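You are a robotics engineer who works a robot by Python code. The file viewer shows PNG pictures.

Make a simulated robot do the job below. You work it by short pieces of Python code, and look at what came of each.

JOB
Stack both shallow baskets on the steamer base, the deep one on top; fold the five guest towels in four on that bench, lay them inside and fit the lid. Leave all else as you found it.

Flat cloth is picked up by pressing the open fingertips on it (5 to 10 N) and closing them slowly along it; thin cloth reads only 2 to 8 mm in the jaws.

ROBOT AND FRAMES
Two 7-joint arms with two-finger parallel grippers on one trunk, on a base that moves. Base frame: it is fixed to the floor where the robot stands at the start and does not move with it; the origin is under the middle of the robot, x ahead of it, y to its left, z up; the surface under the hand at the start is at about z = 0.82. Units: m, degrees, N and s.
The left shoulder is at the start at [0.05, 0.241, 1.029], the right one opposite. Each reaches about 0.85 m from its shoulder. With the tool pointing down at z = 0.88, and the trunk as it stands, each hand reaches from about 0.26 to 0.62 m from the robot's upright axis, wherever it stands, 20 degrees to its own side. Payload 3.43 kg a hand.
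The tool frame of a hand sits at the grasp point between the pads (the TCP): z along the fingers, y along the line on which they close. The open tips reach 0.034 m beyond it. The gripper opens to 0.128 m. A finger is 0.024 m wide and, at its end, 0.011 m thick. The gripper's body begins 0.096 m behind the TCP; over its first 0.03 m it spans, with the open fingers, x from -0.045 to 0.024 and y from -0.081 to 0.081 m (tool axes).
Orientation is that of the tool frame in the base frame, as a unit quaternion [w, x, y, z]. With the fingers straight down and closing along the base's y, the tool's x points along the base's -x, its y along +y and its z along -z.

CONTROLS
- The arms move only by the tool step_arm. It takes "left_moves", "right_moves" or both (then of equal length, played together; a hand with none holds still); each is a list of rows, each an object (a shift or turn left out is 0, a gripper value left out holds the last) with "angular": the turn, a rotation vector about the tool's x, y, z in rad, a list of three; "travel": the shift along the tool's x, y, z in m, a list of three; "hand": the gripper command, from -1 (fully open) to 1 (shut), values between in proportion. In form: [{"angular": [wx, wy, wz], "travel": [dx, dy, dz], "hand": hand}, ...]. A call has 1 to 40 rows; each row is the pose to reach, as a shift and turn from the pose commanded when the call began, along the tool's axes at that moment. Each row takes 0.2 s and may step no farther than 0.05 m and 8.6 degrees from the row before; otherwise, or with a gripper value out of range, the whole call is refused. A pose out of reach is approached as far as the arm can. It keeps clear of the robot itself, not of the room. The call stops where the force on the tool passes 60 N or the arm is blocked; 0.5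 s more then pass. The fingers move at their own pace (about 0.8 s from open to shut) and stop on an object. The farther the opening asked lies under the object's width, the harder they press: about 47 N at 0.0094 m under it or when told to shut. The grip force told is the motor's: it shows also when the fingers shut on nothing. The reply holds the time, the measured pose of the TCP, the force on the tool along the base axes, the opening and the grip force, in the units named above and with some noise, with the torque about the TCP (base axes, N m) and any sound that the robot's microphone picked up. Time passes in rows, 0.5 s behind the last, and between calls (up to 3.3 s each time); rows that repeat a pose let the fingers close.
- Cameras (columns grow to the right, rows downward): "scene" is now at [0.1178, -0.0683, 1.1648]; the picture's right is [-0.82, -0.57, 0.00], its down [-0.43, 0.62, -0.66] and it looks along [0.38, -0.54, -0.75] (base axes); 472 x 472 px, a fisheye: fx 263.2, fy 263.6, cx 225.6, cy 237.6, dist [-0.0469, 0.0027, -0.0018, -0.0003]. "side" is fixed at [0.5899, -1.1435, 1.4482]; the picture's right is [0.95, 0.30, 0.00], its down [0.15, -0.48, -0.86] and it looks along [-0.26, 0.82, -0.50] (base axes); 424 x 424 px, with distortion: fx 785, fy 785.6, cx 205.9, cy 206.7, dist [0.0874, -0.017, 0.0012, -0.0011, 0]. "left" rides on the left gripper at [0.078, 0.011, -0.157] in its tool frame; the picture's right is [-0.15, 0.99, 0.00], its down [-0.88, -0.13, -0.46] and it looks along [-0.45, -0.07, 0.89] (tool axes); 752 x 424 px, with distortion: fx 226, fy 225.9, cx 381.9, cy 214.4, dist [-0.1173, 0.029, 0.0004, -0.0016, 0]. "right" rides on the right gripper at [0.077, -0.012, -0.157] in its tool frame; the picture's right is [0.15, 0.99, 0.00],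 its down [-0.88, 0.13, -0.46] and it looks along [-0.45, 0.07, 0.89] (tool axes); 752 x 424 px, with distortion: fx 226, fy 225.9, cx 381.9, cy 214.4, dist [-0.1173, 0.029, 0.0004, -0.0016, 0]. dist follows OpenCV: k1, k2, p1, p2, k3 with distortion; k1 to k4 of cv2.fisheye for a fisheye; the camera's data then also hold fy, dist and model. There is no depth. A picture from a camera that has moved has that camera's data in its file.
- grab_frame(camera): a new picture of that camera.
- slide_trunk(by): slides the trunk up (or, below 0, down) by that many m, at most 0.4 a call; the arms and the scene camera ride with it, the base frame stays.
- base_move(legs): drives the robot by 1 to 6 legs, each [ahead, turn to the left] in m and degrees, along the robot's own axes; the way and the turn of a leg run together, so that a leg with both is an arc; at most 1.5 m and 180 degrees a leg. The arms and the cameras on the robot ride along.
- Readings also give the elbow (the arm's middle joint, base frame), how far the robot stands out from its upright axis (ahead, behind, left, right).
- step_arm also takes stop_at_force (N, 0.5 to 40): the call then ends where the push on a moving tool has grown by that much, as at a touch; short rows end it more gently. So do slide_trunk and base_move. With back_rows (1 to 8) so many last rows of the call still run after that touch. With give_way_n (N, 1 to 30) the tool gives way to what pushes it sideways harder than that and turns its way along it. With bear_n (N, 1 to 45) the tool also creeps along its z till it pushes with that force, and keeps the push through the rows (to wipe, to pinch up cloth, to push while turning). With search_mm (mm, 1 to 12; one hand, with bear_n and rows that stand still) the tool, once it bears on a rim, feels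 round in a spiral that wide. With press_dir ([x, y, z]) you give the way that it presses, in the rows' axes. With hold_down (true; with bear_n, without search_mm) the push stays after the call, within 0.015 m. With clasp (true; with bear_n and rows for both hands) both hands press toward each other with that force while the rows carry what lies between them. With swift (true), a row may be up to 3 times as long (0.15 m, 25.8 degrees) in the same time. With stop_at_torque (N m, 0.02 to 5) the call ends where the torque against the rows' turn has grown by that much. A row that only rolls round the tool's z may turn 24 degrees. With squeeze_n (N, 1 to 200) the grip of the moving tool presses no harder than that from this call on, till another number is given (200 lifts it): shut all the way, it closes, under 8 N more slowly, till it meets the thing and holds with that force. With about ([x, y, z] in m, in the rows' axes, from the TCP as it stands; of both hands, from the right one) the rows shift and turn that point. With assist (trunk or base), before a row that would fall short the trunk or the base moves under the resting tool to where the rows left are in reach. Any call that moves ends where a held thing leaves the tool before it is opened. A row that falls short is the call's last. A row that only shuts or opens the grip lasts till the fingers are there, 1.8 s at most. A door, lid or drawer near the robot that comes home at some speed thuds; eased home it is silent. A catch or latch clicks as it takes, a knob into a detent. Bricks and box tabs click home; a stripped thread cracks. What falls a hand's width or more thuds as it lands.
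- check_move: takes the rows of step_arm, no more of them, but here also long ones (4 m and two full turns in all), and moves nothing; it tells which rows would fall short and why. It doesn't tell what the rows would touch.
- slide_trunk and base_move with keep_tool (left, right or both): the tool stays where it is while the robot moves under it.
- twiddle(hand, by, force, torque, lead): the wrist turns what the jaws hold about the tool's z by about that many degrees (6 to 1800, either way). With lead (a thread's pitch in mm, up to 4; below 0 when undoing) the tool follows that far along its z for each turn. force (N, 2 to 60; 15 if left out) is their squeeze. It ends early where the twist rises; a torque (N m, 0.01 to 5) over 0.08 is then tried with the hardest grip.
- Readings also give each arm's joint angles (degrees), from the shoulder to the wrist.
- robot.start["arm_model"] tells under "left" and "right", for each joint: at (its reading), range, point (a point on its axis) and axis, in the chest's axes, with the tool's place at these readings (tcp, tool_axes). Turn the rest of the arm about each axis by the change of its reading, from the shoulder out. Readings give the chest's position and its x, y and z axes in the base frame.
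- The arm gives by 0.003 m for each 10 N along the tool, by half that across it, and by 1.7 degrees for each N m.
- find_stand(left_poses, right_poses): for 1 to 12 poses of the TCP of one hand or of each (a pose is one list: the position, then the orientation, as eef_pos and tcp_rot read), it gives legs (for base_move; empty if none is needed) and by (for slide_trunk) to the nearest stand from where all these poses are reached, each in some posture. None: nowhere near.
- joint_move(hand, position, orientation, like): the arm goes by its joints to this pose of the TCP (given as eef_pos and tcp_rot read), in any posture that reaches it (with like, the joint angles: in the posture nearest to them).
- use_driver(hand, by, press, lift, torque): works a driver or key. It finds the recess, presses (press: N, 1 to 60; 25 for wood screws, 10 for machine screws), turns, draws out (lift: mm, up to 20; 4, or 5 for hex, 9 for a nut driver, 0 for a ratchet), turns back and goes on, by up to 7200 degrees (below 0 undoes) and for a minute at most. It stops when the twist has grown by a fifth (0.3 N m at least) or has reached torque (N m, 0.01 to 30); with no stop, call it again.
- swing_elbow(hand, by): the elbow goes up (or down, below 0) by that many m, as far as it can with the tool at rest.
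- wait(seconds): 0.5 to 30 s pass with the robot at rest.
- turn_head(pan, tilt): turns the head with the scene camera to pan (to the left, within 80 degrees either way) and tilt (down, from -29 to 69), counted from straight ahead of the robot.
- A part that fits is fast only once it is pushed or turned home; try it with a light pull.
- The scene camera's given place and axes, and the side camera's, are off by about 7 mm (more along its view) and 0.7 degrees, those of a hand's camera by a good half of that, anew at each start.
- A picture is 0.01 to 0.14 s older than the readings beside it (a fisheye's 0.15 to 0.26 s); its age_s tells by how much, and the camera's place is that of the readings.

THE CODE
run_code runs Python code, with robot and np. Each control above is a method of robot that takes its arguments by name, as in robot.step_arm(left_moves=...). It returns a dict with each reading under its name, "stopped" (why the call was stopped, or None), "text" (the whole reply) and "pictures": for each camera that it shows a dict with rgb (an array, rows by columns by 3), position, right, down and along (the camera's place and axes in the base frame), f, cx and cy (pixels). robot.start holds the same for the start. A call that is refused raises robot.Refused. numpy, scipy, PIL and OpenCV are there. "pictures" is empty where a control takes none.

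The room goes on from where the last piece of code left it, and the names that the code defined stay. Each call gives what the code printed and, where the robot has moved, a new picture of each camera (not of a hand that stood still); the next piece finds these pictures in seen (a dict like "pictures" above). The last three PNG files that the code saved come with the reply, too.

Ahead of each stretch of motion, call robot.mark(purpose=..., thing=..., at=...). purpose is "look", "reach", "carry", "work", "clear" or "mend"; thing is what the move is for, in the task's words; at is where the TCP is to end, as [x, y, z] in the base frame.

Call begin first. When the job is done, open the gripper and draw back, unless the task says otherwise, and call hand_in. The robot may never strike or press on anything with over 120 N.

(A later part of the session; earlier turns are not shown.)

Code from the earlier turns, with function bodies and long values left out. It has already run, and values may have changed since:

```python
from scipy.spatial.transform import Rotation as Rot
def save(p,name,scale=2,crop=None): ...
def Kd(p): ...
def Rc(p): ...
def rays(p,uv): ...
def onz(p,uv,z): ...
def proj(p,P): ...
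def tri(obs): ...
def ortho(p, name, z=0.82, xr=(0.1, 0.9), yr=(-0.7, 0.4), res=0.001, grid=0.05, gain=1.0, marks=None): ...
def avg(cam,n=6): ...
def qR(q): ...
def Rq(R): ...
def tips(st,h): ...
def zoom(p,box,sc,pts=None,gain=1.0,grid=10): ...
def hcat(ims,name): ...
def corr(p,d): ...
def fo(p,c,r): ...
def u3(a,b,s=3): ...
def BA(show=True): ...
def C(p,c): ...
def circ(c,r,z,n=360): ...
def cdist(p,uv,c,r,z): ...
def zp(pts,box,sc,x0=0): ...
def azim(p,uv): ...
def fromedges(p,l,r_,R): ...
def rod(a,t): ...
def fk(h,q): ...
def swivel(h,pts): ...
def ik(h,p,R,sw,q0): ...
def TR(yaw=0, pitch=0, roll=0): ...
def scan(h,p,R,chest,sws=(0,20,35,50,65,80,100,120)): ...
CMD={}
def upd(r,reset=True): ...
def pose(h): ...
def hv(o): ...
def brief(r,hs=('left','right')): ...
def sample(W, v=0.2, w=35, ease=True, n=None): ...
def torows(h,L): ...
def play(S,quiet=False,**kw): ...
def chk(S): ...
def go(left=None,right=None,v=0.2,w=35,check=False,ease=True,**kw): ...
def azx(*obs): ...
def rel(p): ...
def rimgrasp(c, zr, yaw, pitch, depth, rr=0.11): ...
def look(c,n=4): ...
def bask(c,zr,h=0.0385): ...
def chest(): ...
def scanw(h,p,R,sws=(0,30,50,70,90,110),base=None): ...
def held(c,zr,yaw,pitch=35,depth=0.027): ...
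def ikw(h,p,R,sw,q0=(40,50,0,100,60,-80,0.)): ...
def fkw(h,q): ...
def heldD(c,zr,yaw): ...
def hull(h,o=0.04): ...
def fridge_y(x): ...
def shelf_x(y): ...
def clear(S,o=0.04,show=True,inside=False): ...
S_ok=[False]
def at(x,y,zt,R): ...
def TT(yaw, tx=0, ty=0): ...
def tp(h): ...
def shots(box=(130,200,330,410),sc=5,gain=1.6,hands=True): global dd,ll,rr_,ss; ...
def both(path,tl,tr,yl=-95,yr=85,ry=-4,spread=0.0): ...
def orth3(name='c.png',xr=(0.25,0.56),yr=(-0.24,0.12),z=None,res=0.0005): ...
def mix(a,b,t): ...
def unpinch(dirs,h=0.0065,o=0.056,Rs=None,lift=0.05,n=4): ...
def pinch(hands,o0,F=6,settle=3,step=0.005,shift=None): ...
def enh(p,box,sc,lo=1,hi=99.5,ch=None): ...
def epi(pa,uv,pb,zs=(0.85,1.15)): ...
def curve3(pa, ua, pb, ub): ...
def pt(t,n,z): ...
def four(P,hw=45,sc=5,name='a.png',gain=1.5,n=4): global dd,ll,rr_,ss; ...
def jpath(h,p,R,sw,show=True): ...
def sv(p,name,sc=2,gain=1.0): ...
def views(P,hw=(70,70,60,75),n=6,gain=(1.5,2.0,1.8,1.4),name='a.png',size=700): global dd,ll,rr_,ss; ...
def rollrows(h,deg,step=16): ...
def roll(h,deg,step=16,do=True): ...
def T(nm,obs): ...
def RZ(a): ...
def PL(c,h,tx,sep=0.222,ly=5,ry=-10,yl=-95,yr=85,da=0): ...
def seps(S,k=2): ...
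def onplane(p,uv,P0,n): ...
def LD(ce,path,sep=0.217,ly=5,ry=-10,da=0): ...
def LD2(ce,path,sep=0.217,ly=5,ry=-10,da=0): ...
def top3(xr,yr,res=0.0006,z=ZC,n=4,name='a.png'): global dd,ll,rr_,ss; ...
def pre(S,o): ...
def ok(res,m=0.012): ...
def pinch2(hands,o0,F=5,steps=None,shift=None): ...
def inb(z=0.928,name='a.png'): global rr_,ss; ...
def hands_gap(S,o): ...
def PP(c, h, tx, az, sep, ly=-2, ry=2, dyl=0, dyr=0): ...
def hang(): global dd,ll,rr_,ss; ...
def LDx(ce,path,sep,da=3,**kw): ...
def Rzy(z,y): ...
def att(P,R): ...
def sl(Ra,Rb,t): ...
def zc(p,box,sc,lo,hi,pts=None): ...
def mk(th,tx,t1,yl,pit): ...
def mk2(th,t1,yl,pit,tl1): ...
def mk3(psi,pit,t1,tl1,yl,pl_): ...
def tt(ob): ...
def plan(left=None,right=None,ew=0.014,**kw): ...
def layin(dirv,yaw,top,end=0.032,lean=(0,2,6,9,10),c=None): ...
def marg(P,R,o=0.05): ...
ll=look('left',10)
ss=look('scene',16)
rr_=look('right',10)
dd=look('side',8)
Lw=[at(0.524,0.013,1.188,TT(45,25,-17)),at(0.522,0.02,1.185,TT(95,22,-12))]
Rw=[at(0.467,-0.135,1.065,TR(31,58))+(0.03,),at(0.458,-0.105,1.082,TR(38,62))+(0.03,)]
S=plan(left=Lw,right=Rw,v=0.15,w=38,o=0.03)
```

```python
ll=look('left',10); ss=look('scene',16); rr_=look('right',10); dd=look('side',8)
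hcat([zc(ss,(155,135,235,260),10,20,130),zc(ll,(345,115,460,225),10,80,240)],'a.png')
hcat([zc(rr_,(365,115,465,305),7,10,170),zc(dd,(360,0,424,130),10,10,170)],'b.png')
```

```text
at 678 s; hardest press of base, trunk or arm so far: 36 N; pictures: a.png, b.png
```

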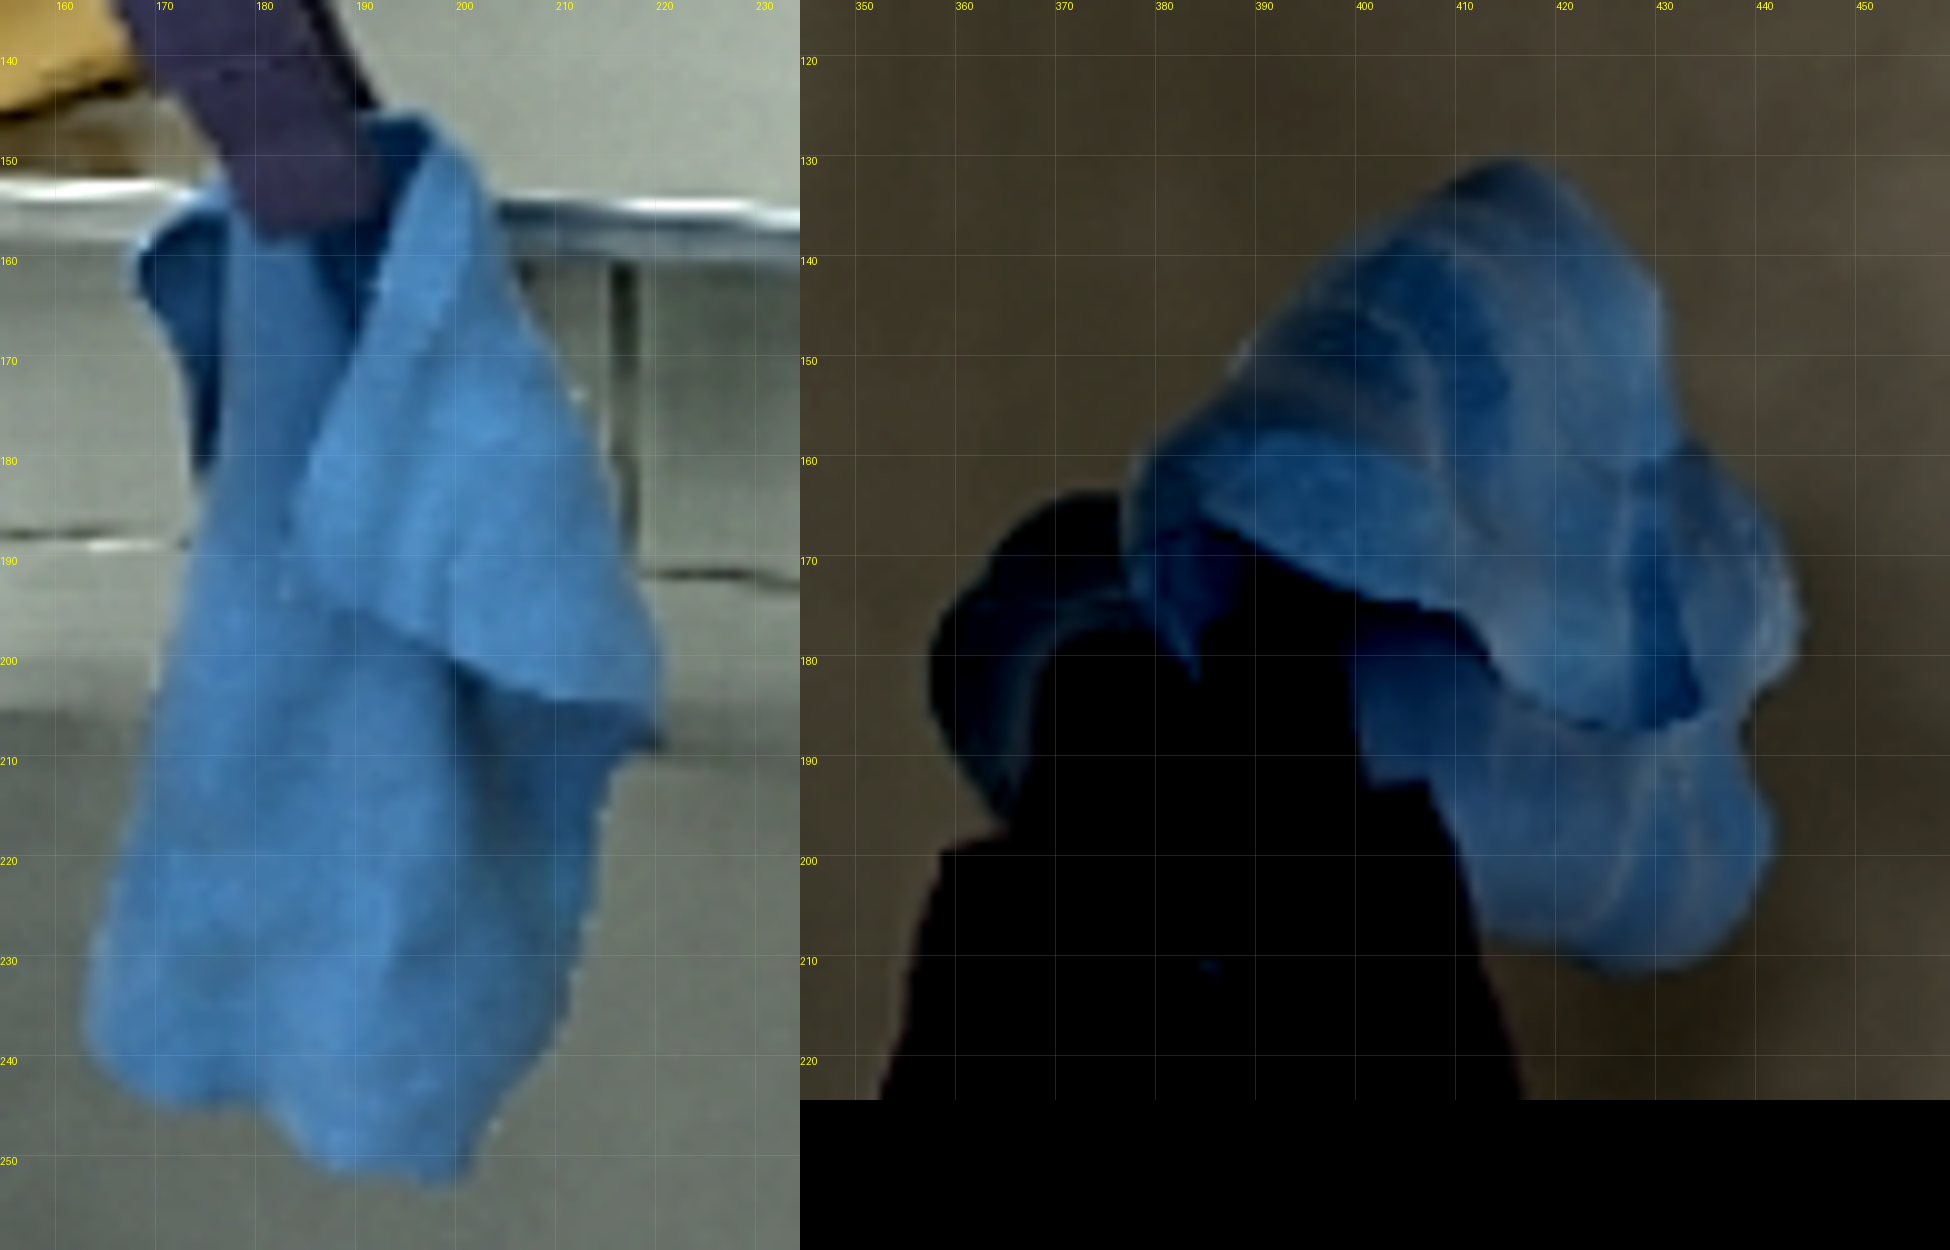

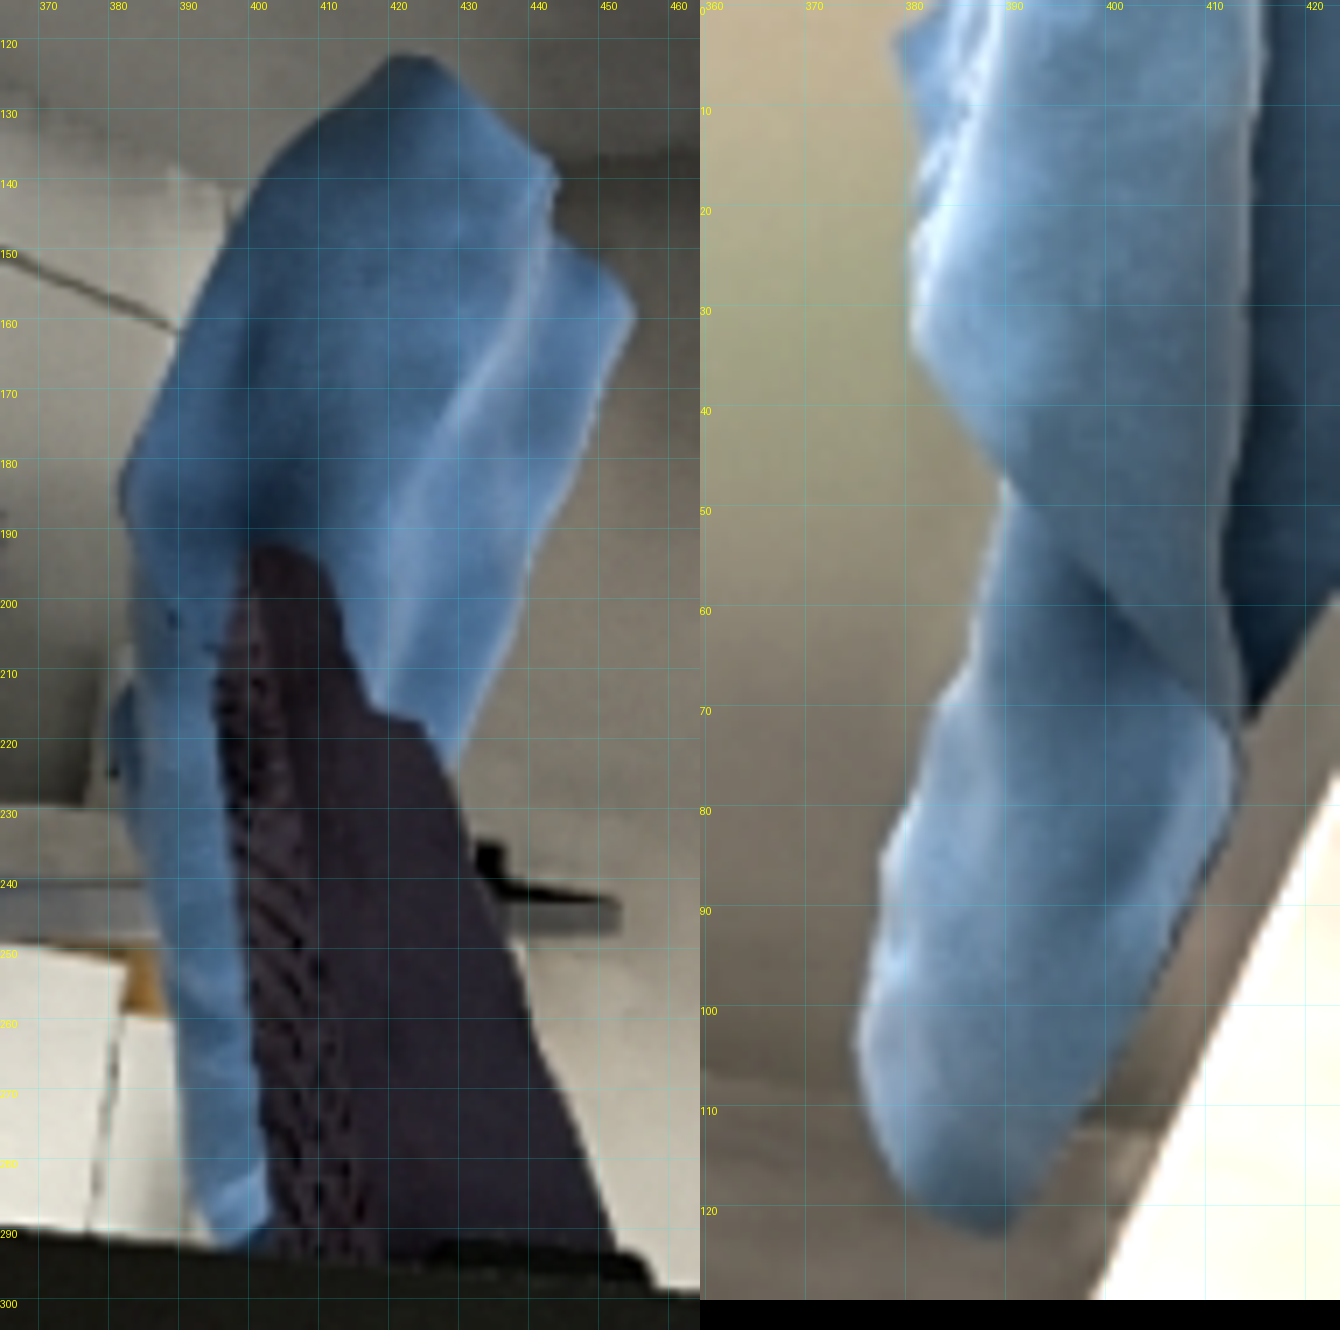

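```python
pA=T('A',[(ll,(434.5,185)),(ss,(182,192.5)),(dd,(378.5,3.5))])
low_ll=[(434.5,185),(431,172),(429,161),(431,145),(424,135),(415,130.5),(403,138)]
low_ss=[(182,192.5),(190,196),(200,200),(208,204),(219,205),(221,209)]
low_dd=[(378.5,3.5),(381,14),(380.5,25),(380.5,34),(390,47),(398,58),(413,72)]
np.set_printoptions(suppress=True)
print(curve3(ss,low_ss,dd,low_dd))
top_ll=[(434.5,185),(425,187),(414,181),(410,176),(398,173),(385,166)]
top_ss=[(182,192.5),(184,184),(187,175),(191,165),(194,155),(197.5,149)]
print(curve3(ss,top_ss,ll,top_ll))
T('bot1',[(ss,(199,253)),(rr_,(422,122)),(dd,(388,123))])
T('bot2',[(ss,(163,238)),(rr_,(455,158))])
T('bot3',[(ss,(186,250)),(rr_,(444,138))])
print(tp('left'),tp('right'))
```

```text
A [0.4894 0.0263 1.1197] [0.0019 0.0024 0.0013] | ll [435.  186.6] rr [432.5 243.6] ss [183.2 193.1] dd [379.2   2.8]
[[ 0.4891  0.0281  1.1195  0.0014]
 [ 0.4934  0.0151  1.111   0.    ]
 [ 0.497  -0.0022  1.1003  0.    ]
 [ 0.4996 -0.0164  1.0899  0.    ]
 [ 0.5163 -0.0355  1.0766  0.    ]
 [ 0.5521 -0.0361  1.042   0.0009]]
[[0.5021 0.03   1.1127 0.0017]
 [0.4977 0.0252 1.1338 0.    ]
 [0.5015 0.0191 1.1504 0.    ]
 [0.5037 0.011  1.1693 0.    ]
 [0.511  0.0061 1.1854 0.    ]
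 [0.5177 0.0006 1.1941 0.    ]]
bot1 [0.5234 0.0134 0.938 ] [0.0037 0.003  0.0008] | ll [434.5 166. ] rr [423.3 120.4] ss [199.2 251.4] dd [387.6 123.1]
bot2 [0.5153 0.0939 0.9771] [0.0043 0.0043] | ll [433.4 212.3] rr [453.  159.7] ss [162.5 239.9] dd [390.7  80.5]
bot3 [0.5011 0.0387 0.9617] [0.0011 0.0011] | ll [444.  181.1] rr [443.4 138.5] ss [185.9 250.5] dd [376.6 101.3]
[0.52189658 0.02097258 1.18645888] [ 0.45876881 -0.10531243  1.08064745]
at 678 s; hardest press of base, trunk or arm so far: 36 N; pictures: none, as the robot has not moved
```

```python
am=robot.start['arm_model']['left']; 
try: print([j['range'] for j in am['joints']])
except Exception as e: print(am.keys() if hasattr(am,'keys') else am)
for P,R,nm in [((0.49,0.06,1.17),TR(85,30),'85/30'),((0.48,0.08,1.16),TR(90,32),'90/32'),((0.50,0.07,1.16),TR(75,35),'75/35'),((0.49,0.10,1.15),TR(80,40),'80/40'),((0.51,0.08,1.17),TR(65,42),'65/42')]:
    print(nm); S=plan(left=[att(P,R)],v=0.15,o=0.004)
```

```text
dict_keys(['at', 'range', 'point', 'axis', 'slides', 'tcp', 'tool_axes'])
85/30
clear: {} hands 0.115@8
check: 8 rows; every row is in reach
90/32
clear: {} hands 0.112@9
check: 9 rows; every row is in reach
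75/35
clear: {} hands 0.090@9
check: 9 rows; every row is in reach
80/40
clear: {} hands 0.085@10
check: 10 rows; every row is in reach
65/42
clear: {} hands 0.076@10
check: 10 rows; every row is in reach
at 678 s; hardest press of base, trunk or arm so far: 36 N; pictures: scene, side
```

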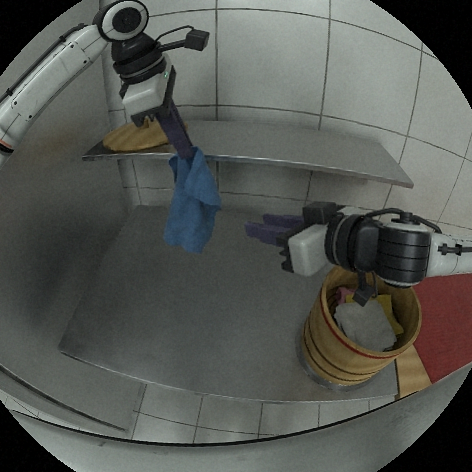

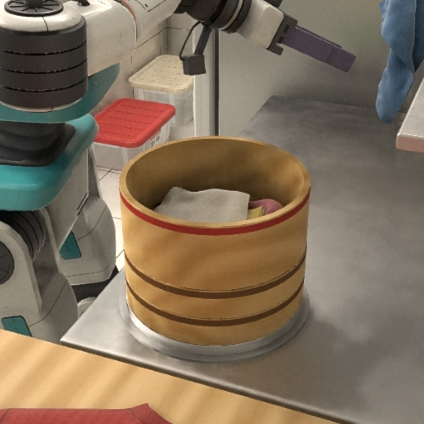

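```python
Lw=[att((0.505,0.065,1.168),TR(88,34))]
S=plan(left=Lw,v=0.15,w=35,o=0.004)
if S_ok[0]:
    robot.mark(purpose='work',thing='blue towel (turn its free corner to the right hand)',at=list(Lw[-1][0]))
    play(S)
    robot.wait(seconds=0.5) if False else None
    views(np.array([0.50,0.04,1.07]),hw=(90,100,70,100))
```

```text
clear: {} hands 0.117@9
check: 9 rows; left hand would fall short: row 9 (row 9: the arm would meet the robot's body; short by 0.002 m and 4.0 degrees; no clear posture reaches the last pose from here; it does with the base 0.1 m ahead and 0.0 to the left; it does with the tool turned by [0.0, -12.0, -8.0] degrees about the base axes; with assist the robot looks for a place from which the rows are in reach)
NOT OK
at 678 s; hardest press of base, trunk or arm so far: 36 N; pictures: scene, side
```

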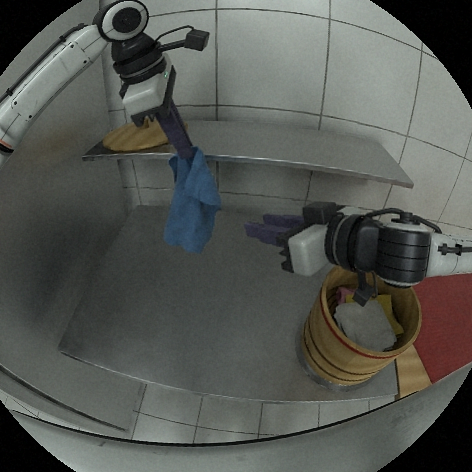

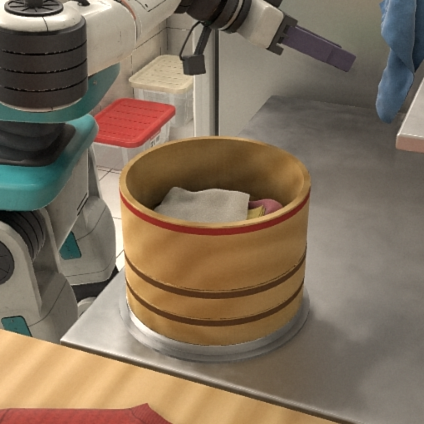

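```python
Lw=[att((0.50,0.088,1.162),TR(84,34))]
S=plan(left=Lw,v=0.15,w=35,o=0.004)
if S_ok[0]:
    robot.mark(purpose='work',thing='blue towel (turn its free corner to the right hand)',at=list(Lw[-1][0]))
    play(S)
    views(np.array([0.50,0.06,1.07]),hw=(90,100,70,100))
```

```text
clear: {} hands 0.114@9
check: 9 rows; every row is in reach
t 680.3 stopped: None chest [-0.0445, -0.0899, 1.2227] [-0.0446, -0.0906, 9.0]
  left [0.4975, 0.0701, 1.1914] F [-0.4, -0.1, 0.6] T [-0.01, -0.02, -0.18] open 0.003 4.7 q [115.5, -9.5, -105.3, 43.4, 91.7, -114.0, 119.0] E [0.252, 0.128, 1.348]
  > left joints allow a turn about the tool's z of: [290.0, -50.0]
  > hardest press of base, trunk or arm so far: 36 N
  > stops so far: 2
at 681 s; hardest press of base, trunk or arm so far: 36 N; pictures: scene, left, side, a.png
```

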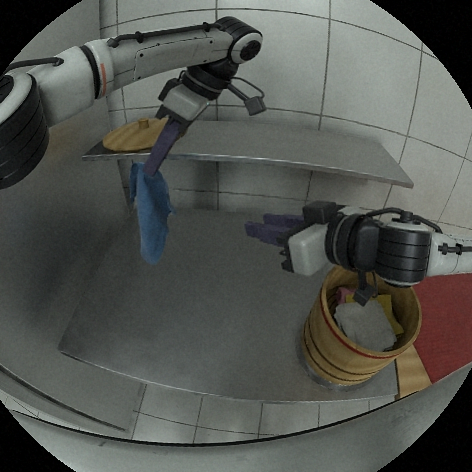

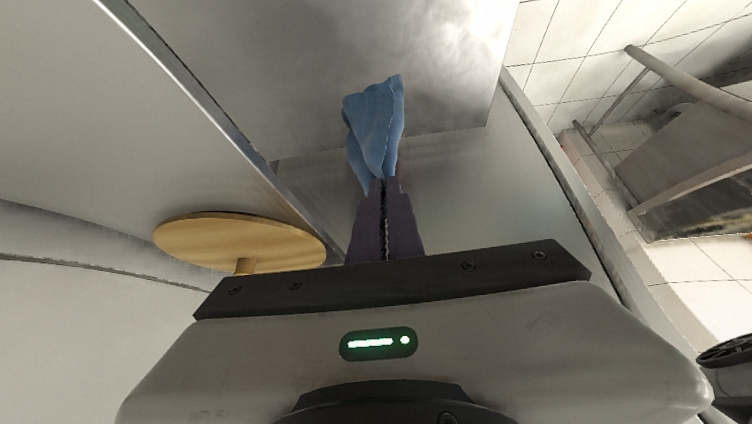

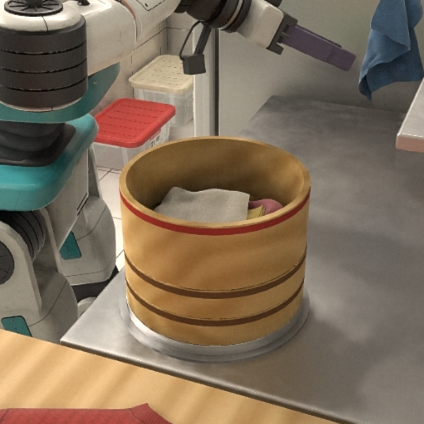

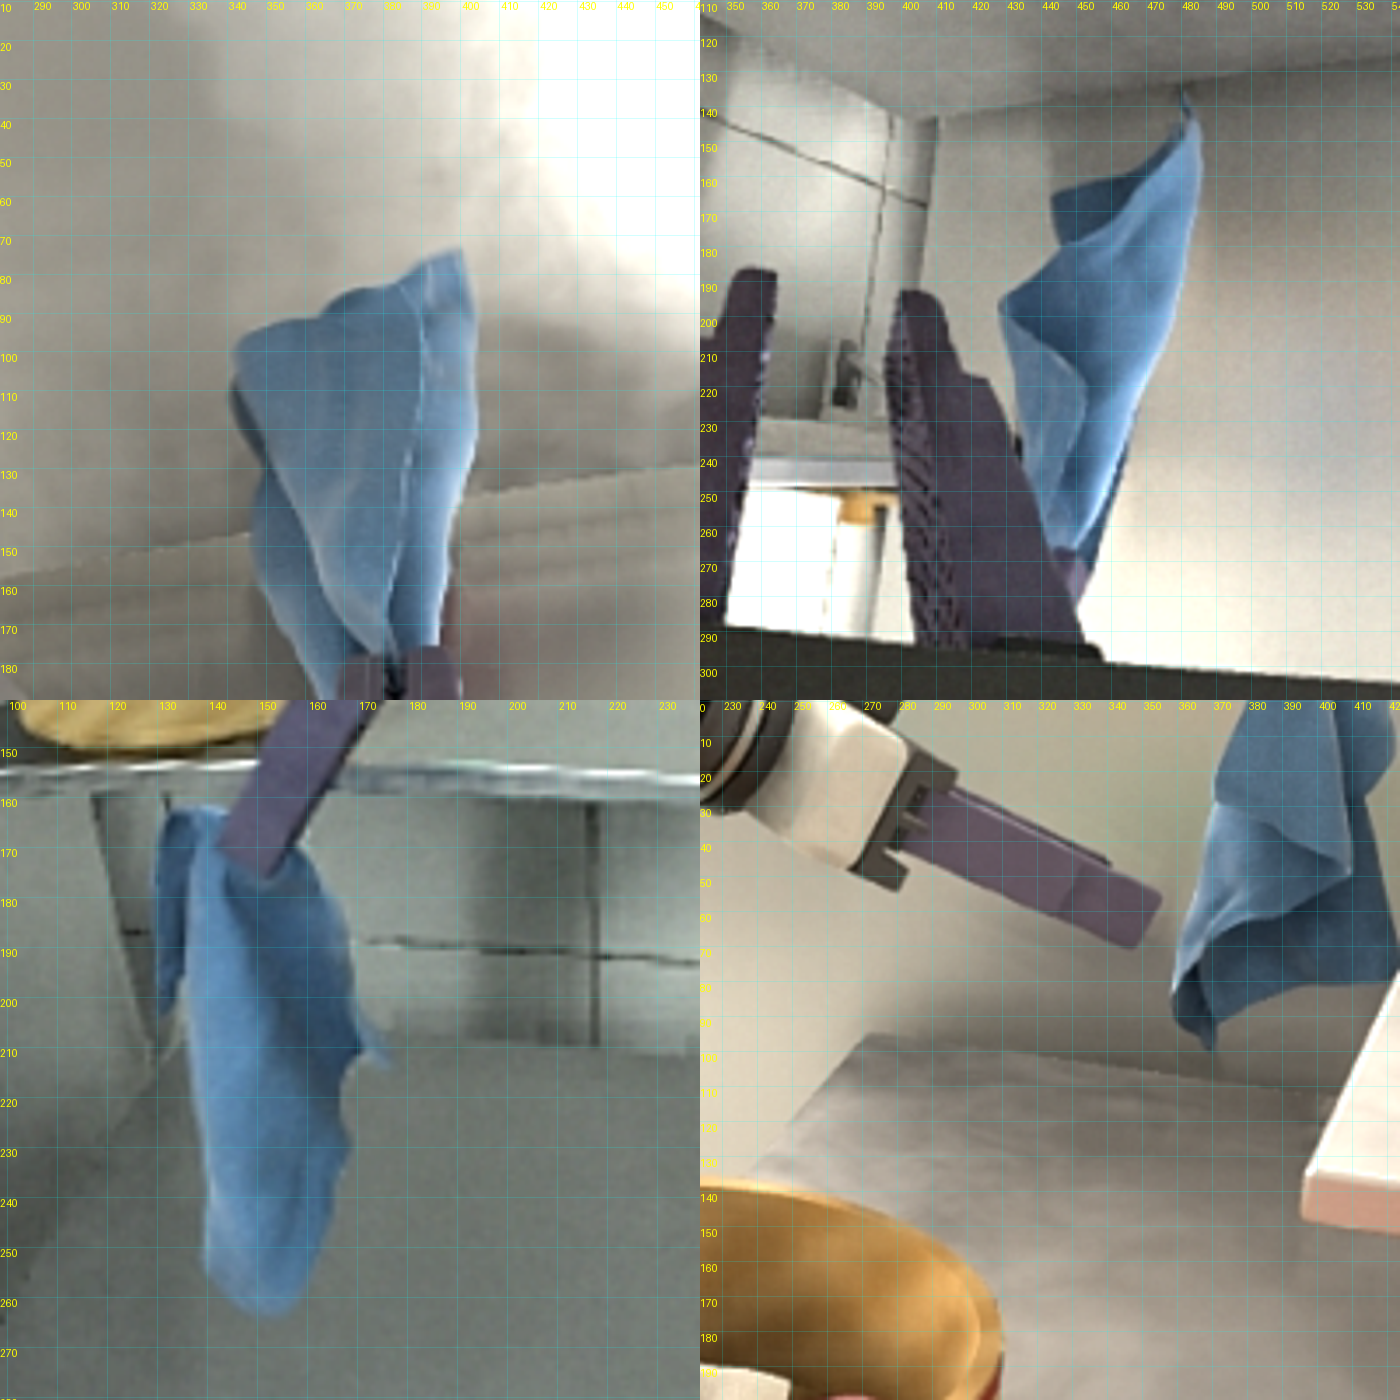

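```python
ll=look('left',10); ss=look('scene',16); rr_=look('right',10); dd=look('side',8)
hcat([zc(ss,(120,150,190,270),10,20,130),zc(ll,(335,65,415,190),10,30,150)],'a.png')
hcat([zc(rr_,(420,125,495,290),8,10,170),zc(dd,(350,0,424,110),11,10,170)],'b.png')
```

```text
at 681 s; hardest press of base, trunk or arm so far: 36 N; pictures: a.png, b.png
```

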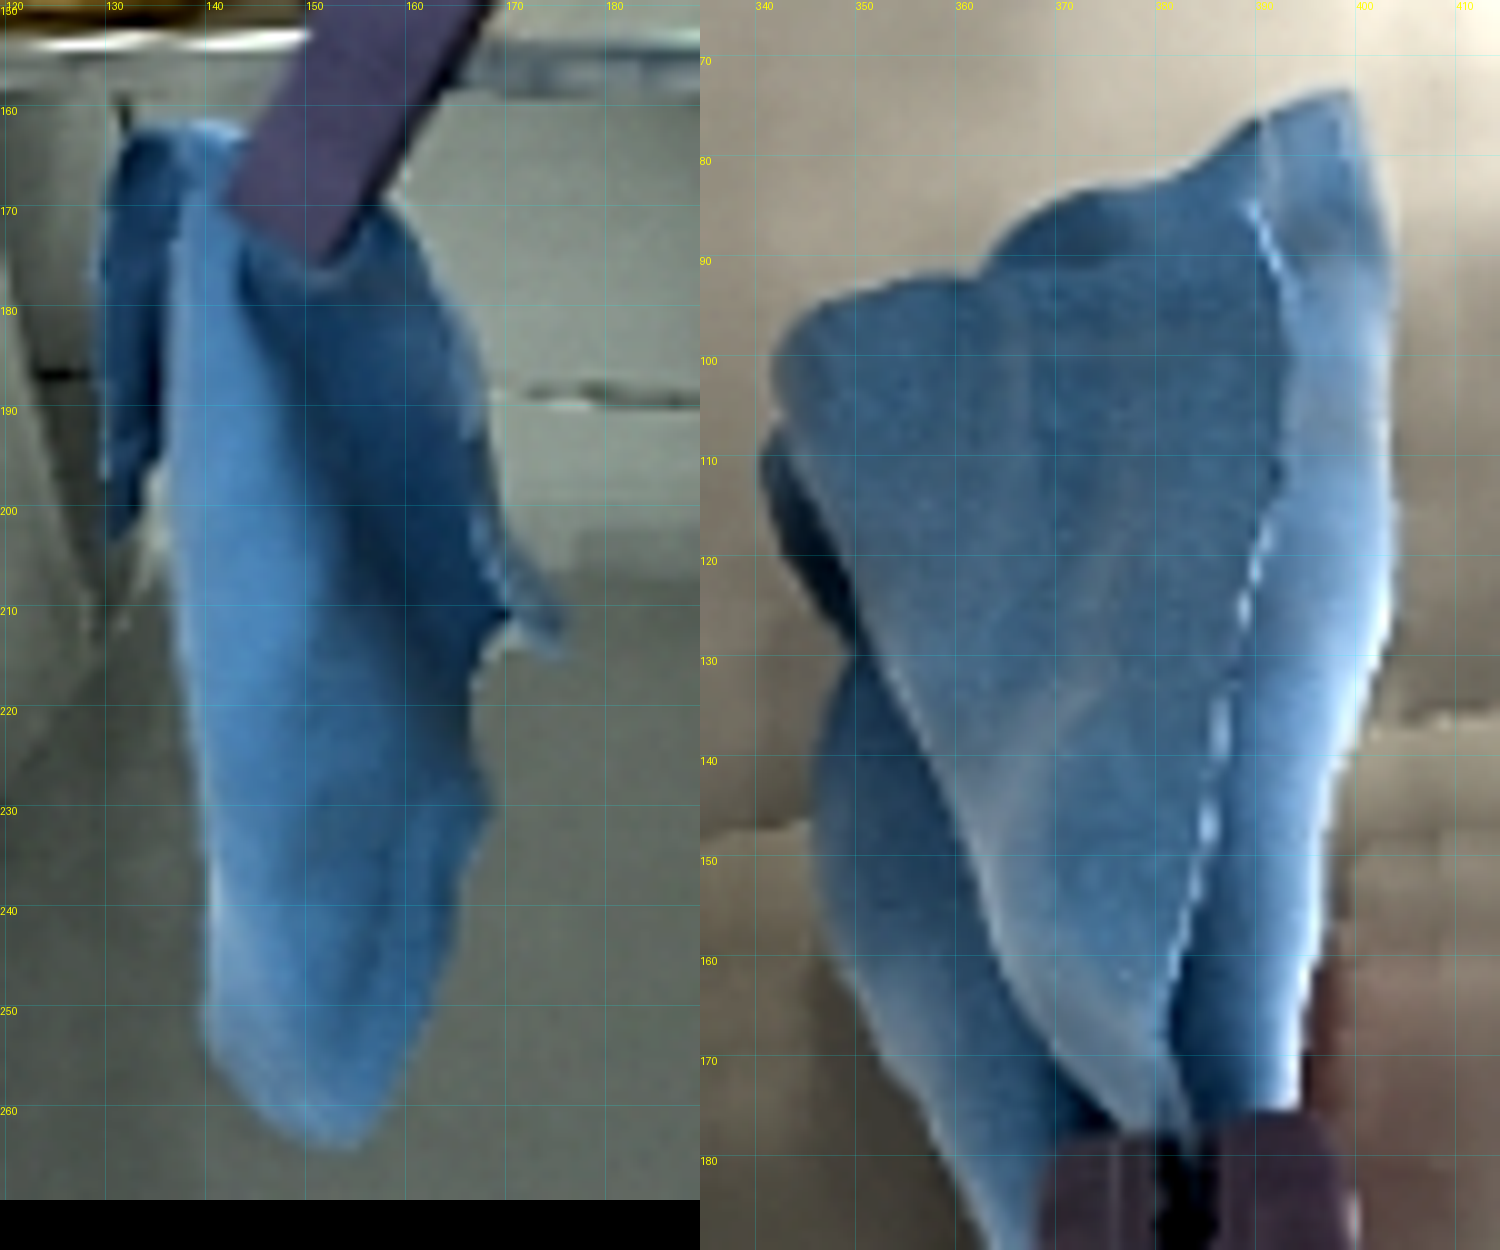

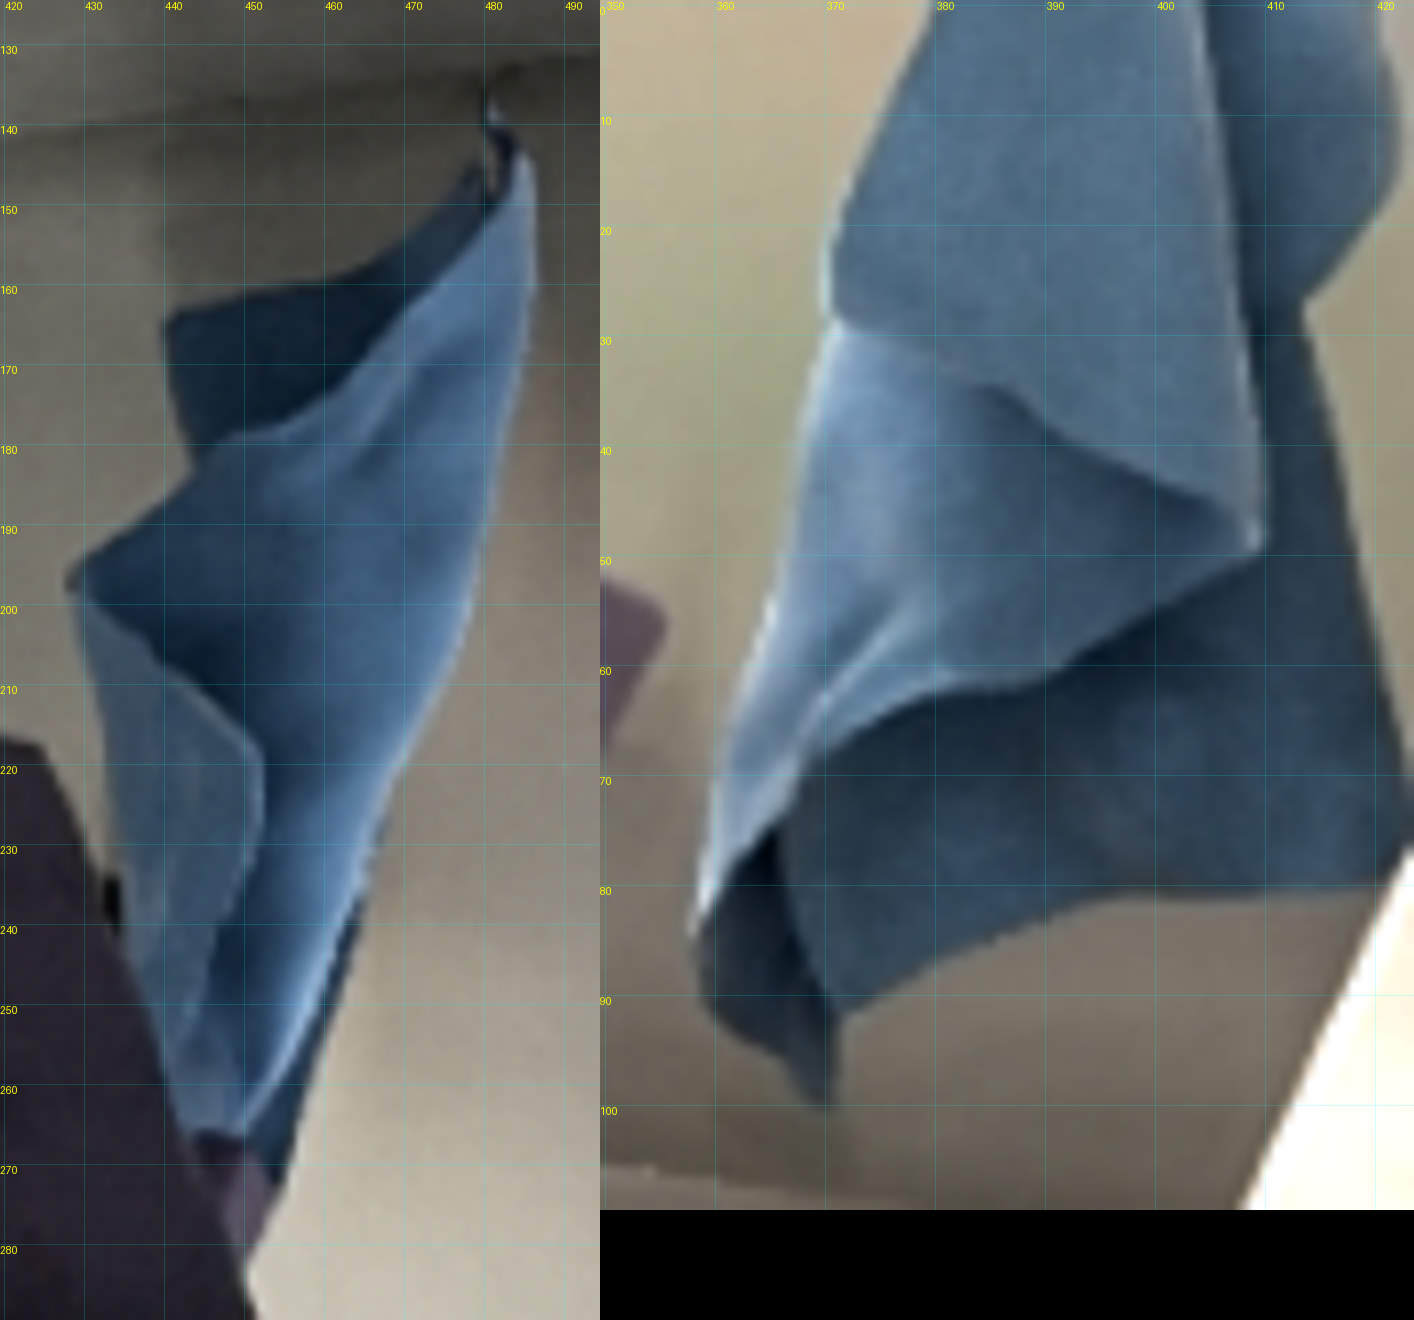

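```python
pA=T('A',[(ll,(389.5,85)),(ss,(175.3,214.7)),(rr_,(450.5,217.5)),(dd,(370,28))])
low_dd=[(370,28),(378,32),(386,35.5),(393,40.5),(402,45),(409,49)]
low_rr=[(451,218),(446,213),(440,208),(434,203),(428,197)]
low_ll=[(389.5,85),(385,88),(378,90.5),(368,91.5),(358,92),(348,94),(342,100)]
print(curve3(dd,low_dd,ll,low_ll)); print(curve3(rr_,low_rr,ll,low_ll))
top_ll=[(389.5,85),(393,93),(393.5,105),(390,122),(386,140),(382,160),(381,170)]
top_rr=[(451,218),(452,224),(450,233),(446,242),(444,252),(442,258)]
top_ss=[(175.3,214.7),(171,210),(167.5,203),(167,192),(164,180),(159,170)]
print(curve3(ll,top_ll,ss,top_ss))
body_rr=[(428,197),(444,183),(448,179),(460,175),(470,163),(482,150),(485,143)]
body_dd=[(409,49),(391,61),(378,63),(368,69),(362,79),(358,84)]
print(curve3(dd,body_dd,rr_,body_rr))
print(tp('left'),tp('right'))
```

```text
A [0.4782 0.0431 1.0784] [0.0011 0.0001 0.0028 0.0021] | ll [390.6  85.4] rr [449.5 215.8] ss [175.4 214.7] dd [369.9  26.5]
[[0.4788 0.0438 1.0761 0.0003]
 [0.4904 0.0508 1.0686 0.    ]
 [0.5028 0.052  1.0639 0.    ]
 [0.5138 0.0544 1.0563 0.    ]
 [0.5277 0.0589 1.0489 0.    ]
 [0.5377 0.0685 1.0401 0.0006]]
[[0.4773 0.0425 1.0808 0.0021]
 [0.4869 0.047  1.0745 0.    ]
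 [0.5007 0.0503 1.0674 0.    ]
 [0.5141 0.0522 1.0599 0.    ]
 [0.535  0.0628 1.0489 0.0003]]
[[0.4792 0.0433 1.0776 0.0003]
 [0.4773 0.047  1.0854 0.    ]
 [0.479  0.0526 1.0957 0.0001]
 [0.4847 0.0559 1.1144 0.    ]
 [0.4905 0.0581 1.1338 0.    ]
 [0.4966 0.0638 1.1502 0.0001]
 [0.4989 0.0675 1.1577 0.    ]]
[[0.5377 0.0816 1.0359 0.0001]
 [0.5123 0.0902 1.011  0.    ]
 [0.493  0.0852 1.0075 0.    ]
 [0.4792 0.0765 0.9993 0.    ]
 [0.47   0.0902 0.9764 0.0001]
 [0.464  0.0946 0.9654 0.    ]]
[0.4996299  0.08888812 1.16314279] [ 0.45866881 -0.10561243  1.08114745]
at 681 s; hardest press of base, trunk or arm so far: 36 N; pictures: none, as the robot has not moved
```

```python
c=np.array([0.4785,0.0435,1.078])
Rg=TR(28,62)@Rot.from_euler('z',8,degrees=True).as_matrix()
print(Rg[:,1].round(3))
if Rg[2,1]>0: Rg=TR(28,62)@Rot.from_euler('z',-8,degrees=True).as_matrix()
X,Y,Z=Rg.T; print(X.round(3),Y.round(3),Z.round(3))
tg=c+0.0215*Z-0.0105*X
Rw=[att((0.447,-0.03,1.096),sl(CMD['right'][1],Rg,0.6))+(0.03,),att(tg-0.05*Z-0.006*Y,Rg)+(0.03,),att(tg-0.025*Z,Rg)+(0.03,),att(tg,Rg)+(0.03,)]
S=plan(right=Rw,v=[0.17,0.13,0.09,0.07],o=0.03)
if S_ok[0]:
    robot.mark(purpose='reach',thing='blue towel (first corner)',at=list(Rw[-1][0]))
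    play(S)
    views(c,hw=(50,50,40,50))
```

```text
[-0.407  0.905  0.123]
[-0.345 -0.341 -0.874] [-0.523  0.844 -0.123] [ 0.78   0.415 -0.469]
clear: {} hands 0.055@6
check: 10 rows; every row is in reach
t 683.8 stopped: None chest [-0.0446, -0.0898, 1.2234] [-0.0446, -0.0906, 9.0]
  right [0.4733, 0.0413, 1.0916] F [1.7, -3.9, -0.5] T [0.19, -0.36, 0.65] open 0.0297 0.0 q [88.7, 17.8, -92.5, 114.4, 26.2, -77.8, 77.9] E [0.35, -0.351, 1.216]
  > right joints allow a turn about the tool's z of: [160.0, -200.0]
  > hardest press of base, trunk or arm so far: 36 N
  > stops so far: 2
at 684 s; hardest press of base, trunk or arm so far: 36 N; pictures: scene, right, side, a.png
```

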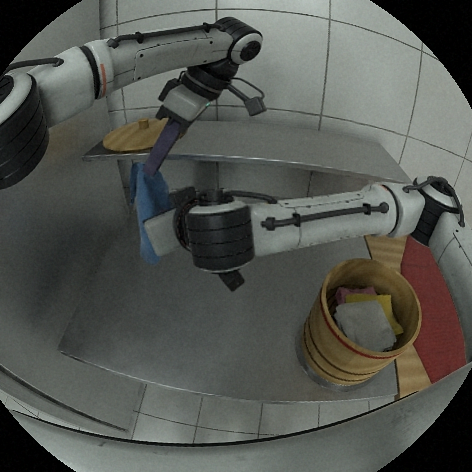

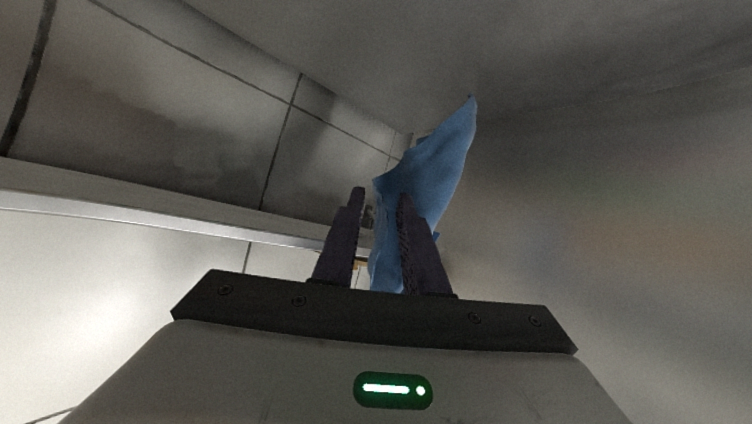

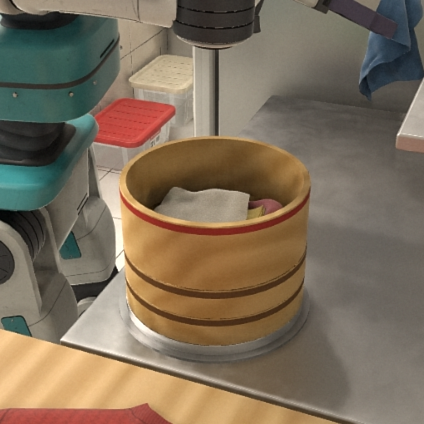

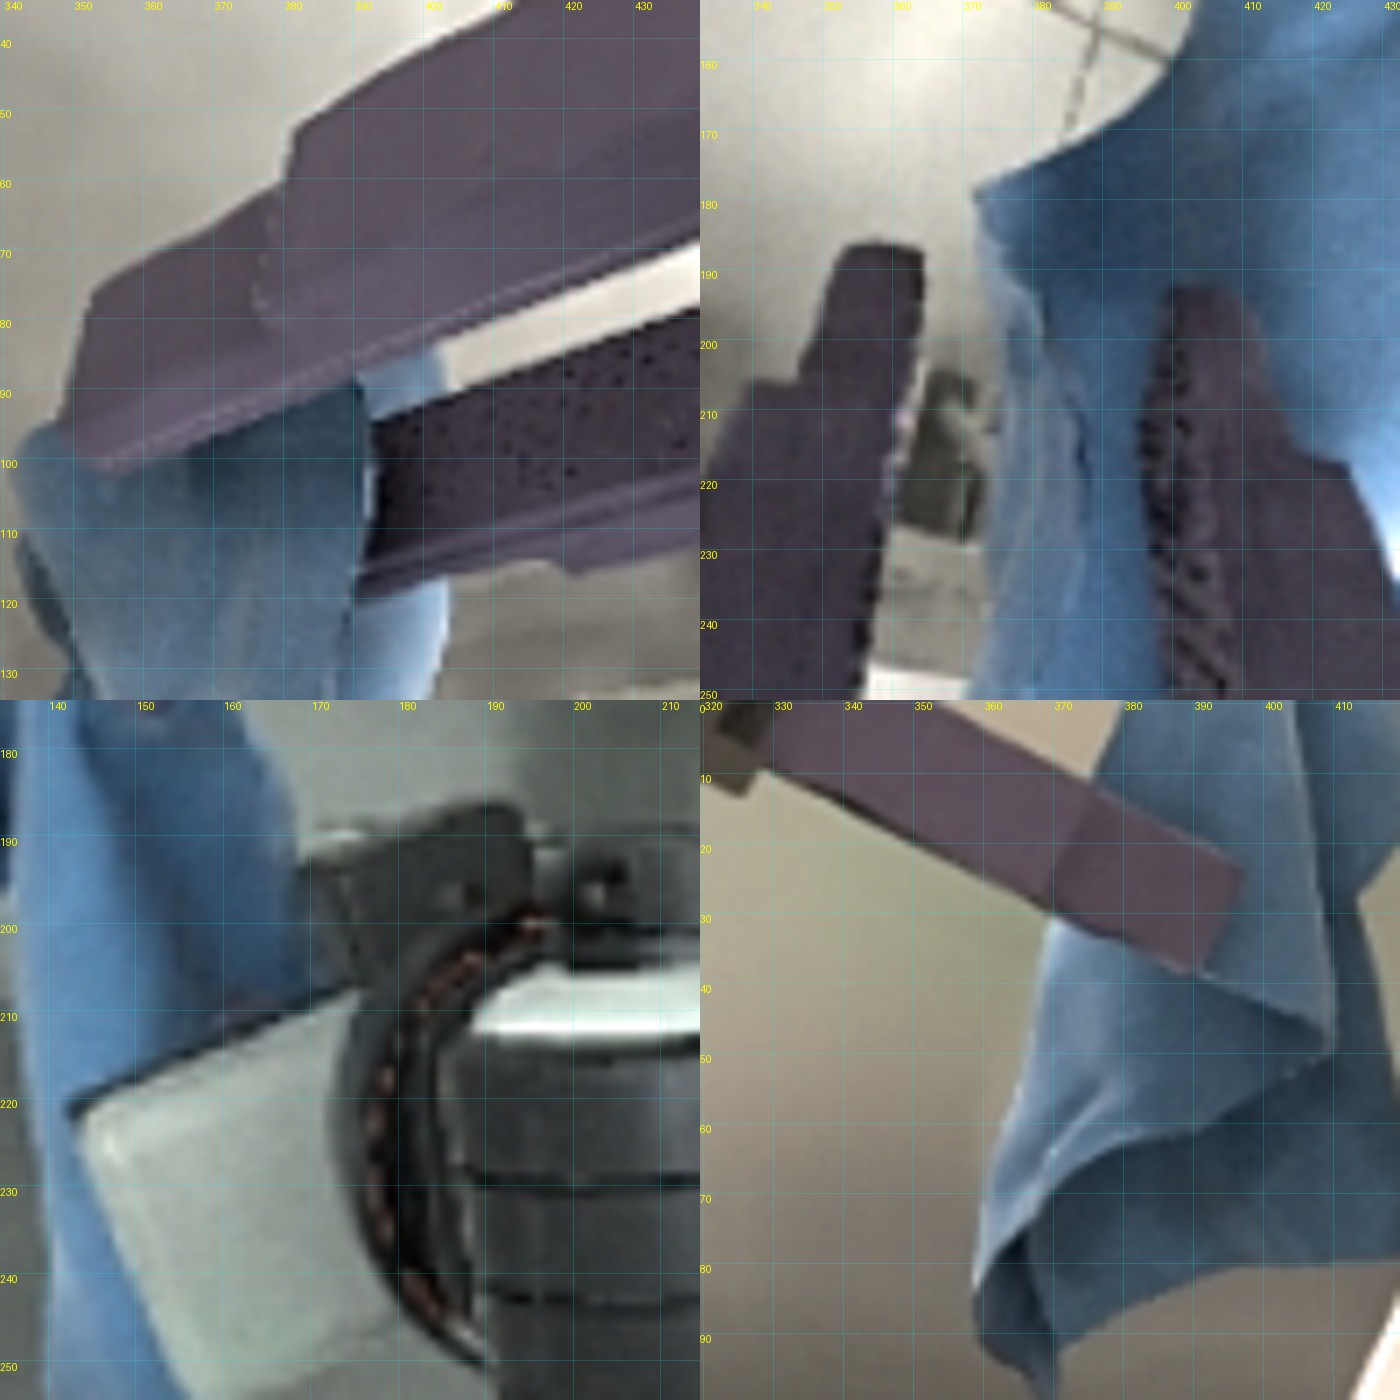

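```python
p,R=CMD['right']
robot.mark(purpose='reach',thing='blue towel (grip the first corner)',at=list(p))
r=play({'right':[(p,R,0.0)]})
Lw=[att((0.499,0.093,1.188),TT(80,4,26))+(0.03,),att((0.51,0.11,1.195),TT(45,13,8))+(0.03,),att((0.53,0.10,1.15),TT(-5,19,-8))+(0.03,),att((0.535,0.045,1.06),TT(-52,19,-24))+(0.03,)]
Rw=[att(tp('right')+[0.001,-0.006,0.001],R),att((0.512,-0.01,1.11),TT(38,52,22)),att((0.528,-0.08,1.165),TT(62,47,7)),att((0.535,-0.105,1.19),TT(85,45))]
print(Rot.from_matrix(Rw[1][1]@R.T).as_rotvec(degrees=True).round(0))
S=plan(left=Lw,right=Rw,v=0.18,w=38,o=0.03)
views(c,hw=(50,50,40,50))
```

```text
t 684.5 stopped: None chest [-0.0445, -0.0898, 1.2234] [-0.0446, -0.0906, 9.0]
  right [0.4735, 0.0412, 1.0915] F [1.6, -3.8, -0.5] T [0.19, -0.36, 0.64] open 0.0018 47.2 q [88.6, 17.8, -92.5, 114.4, 26.2, -77.8, 77.9] E [0.35, -0.351, 1.215]
  > left_mean force: [-0.98, 0.29, 1.03]
  > right_mean force: [1.65, -3.83, -0.5]
  > right joints allow a turn about the tool's z of: [160.0, -200.0]
  > hardest press of base, trunk or arm so far: 36 N
  > stops so far: 2
[-8.  2. -1.]
clear: {'l.shelf': '0.060@20', 'l.elbowworst': '0.021@18'} hands 0.074@1
check: 20 rows; every row is in reach
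at 685 s; hardest press of base, trunk or arm so far: 36 N; pictures: scene, right, side, a.png
```

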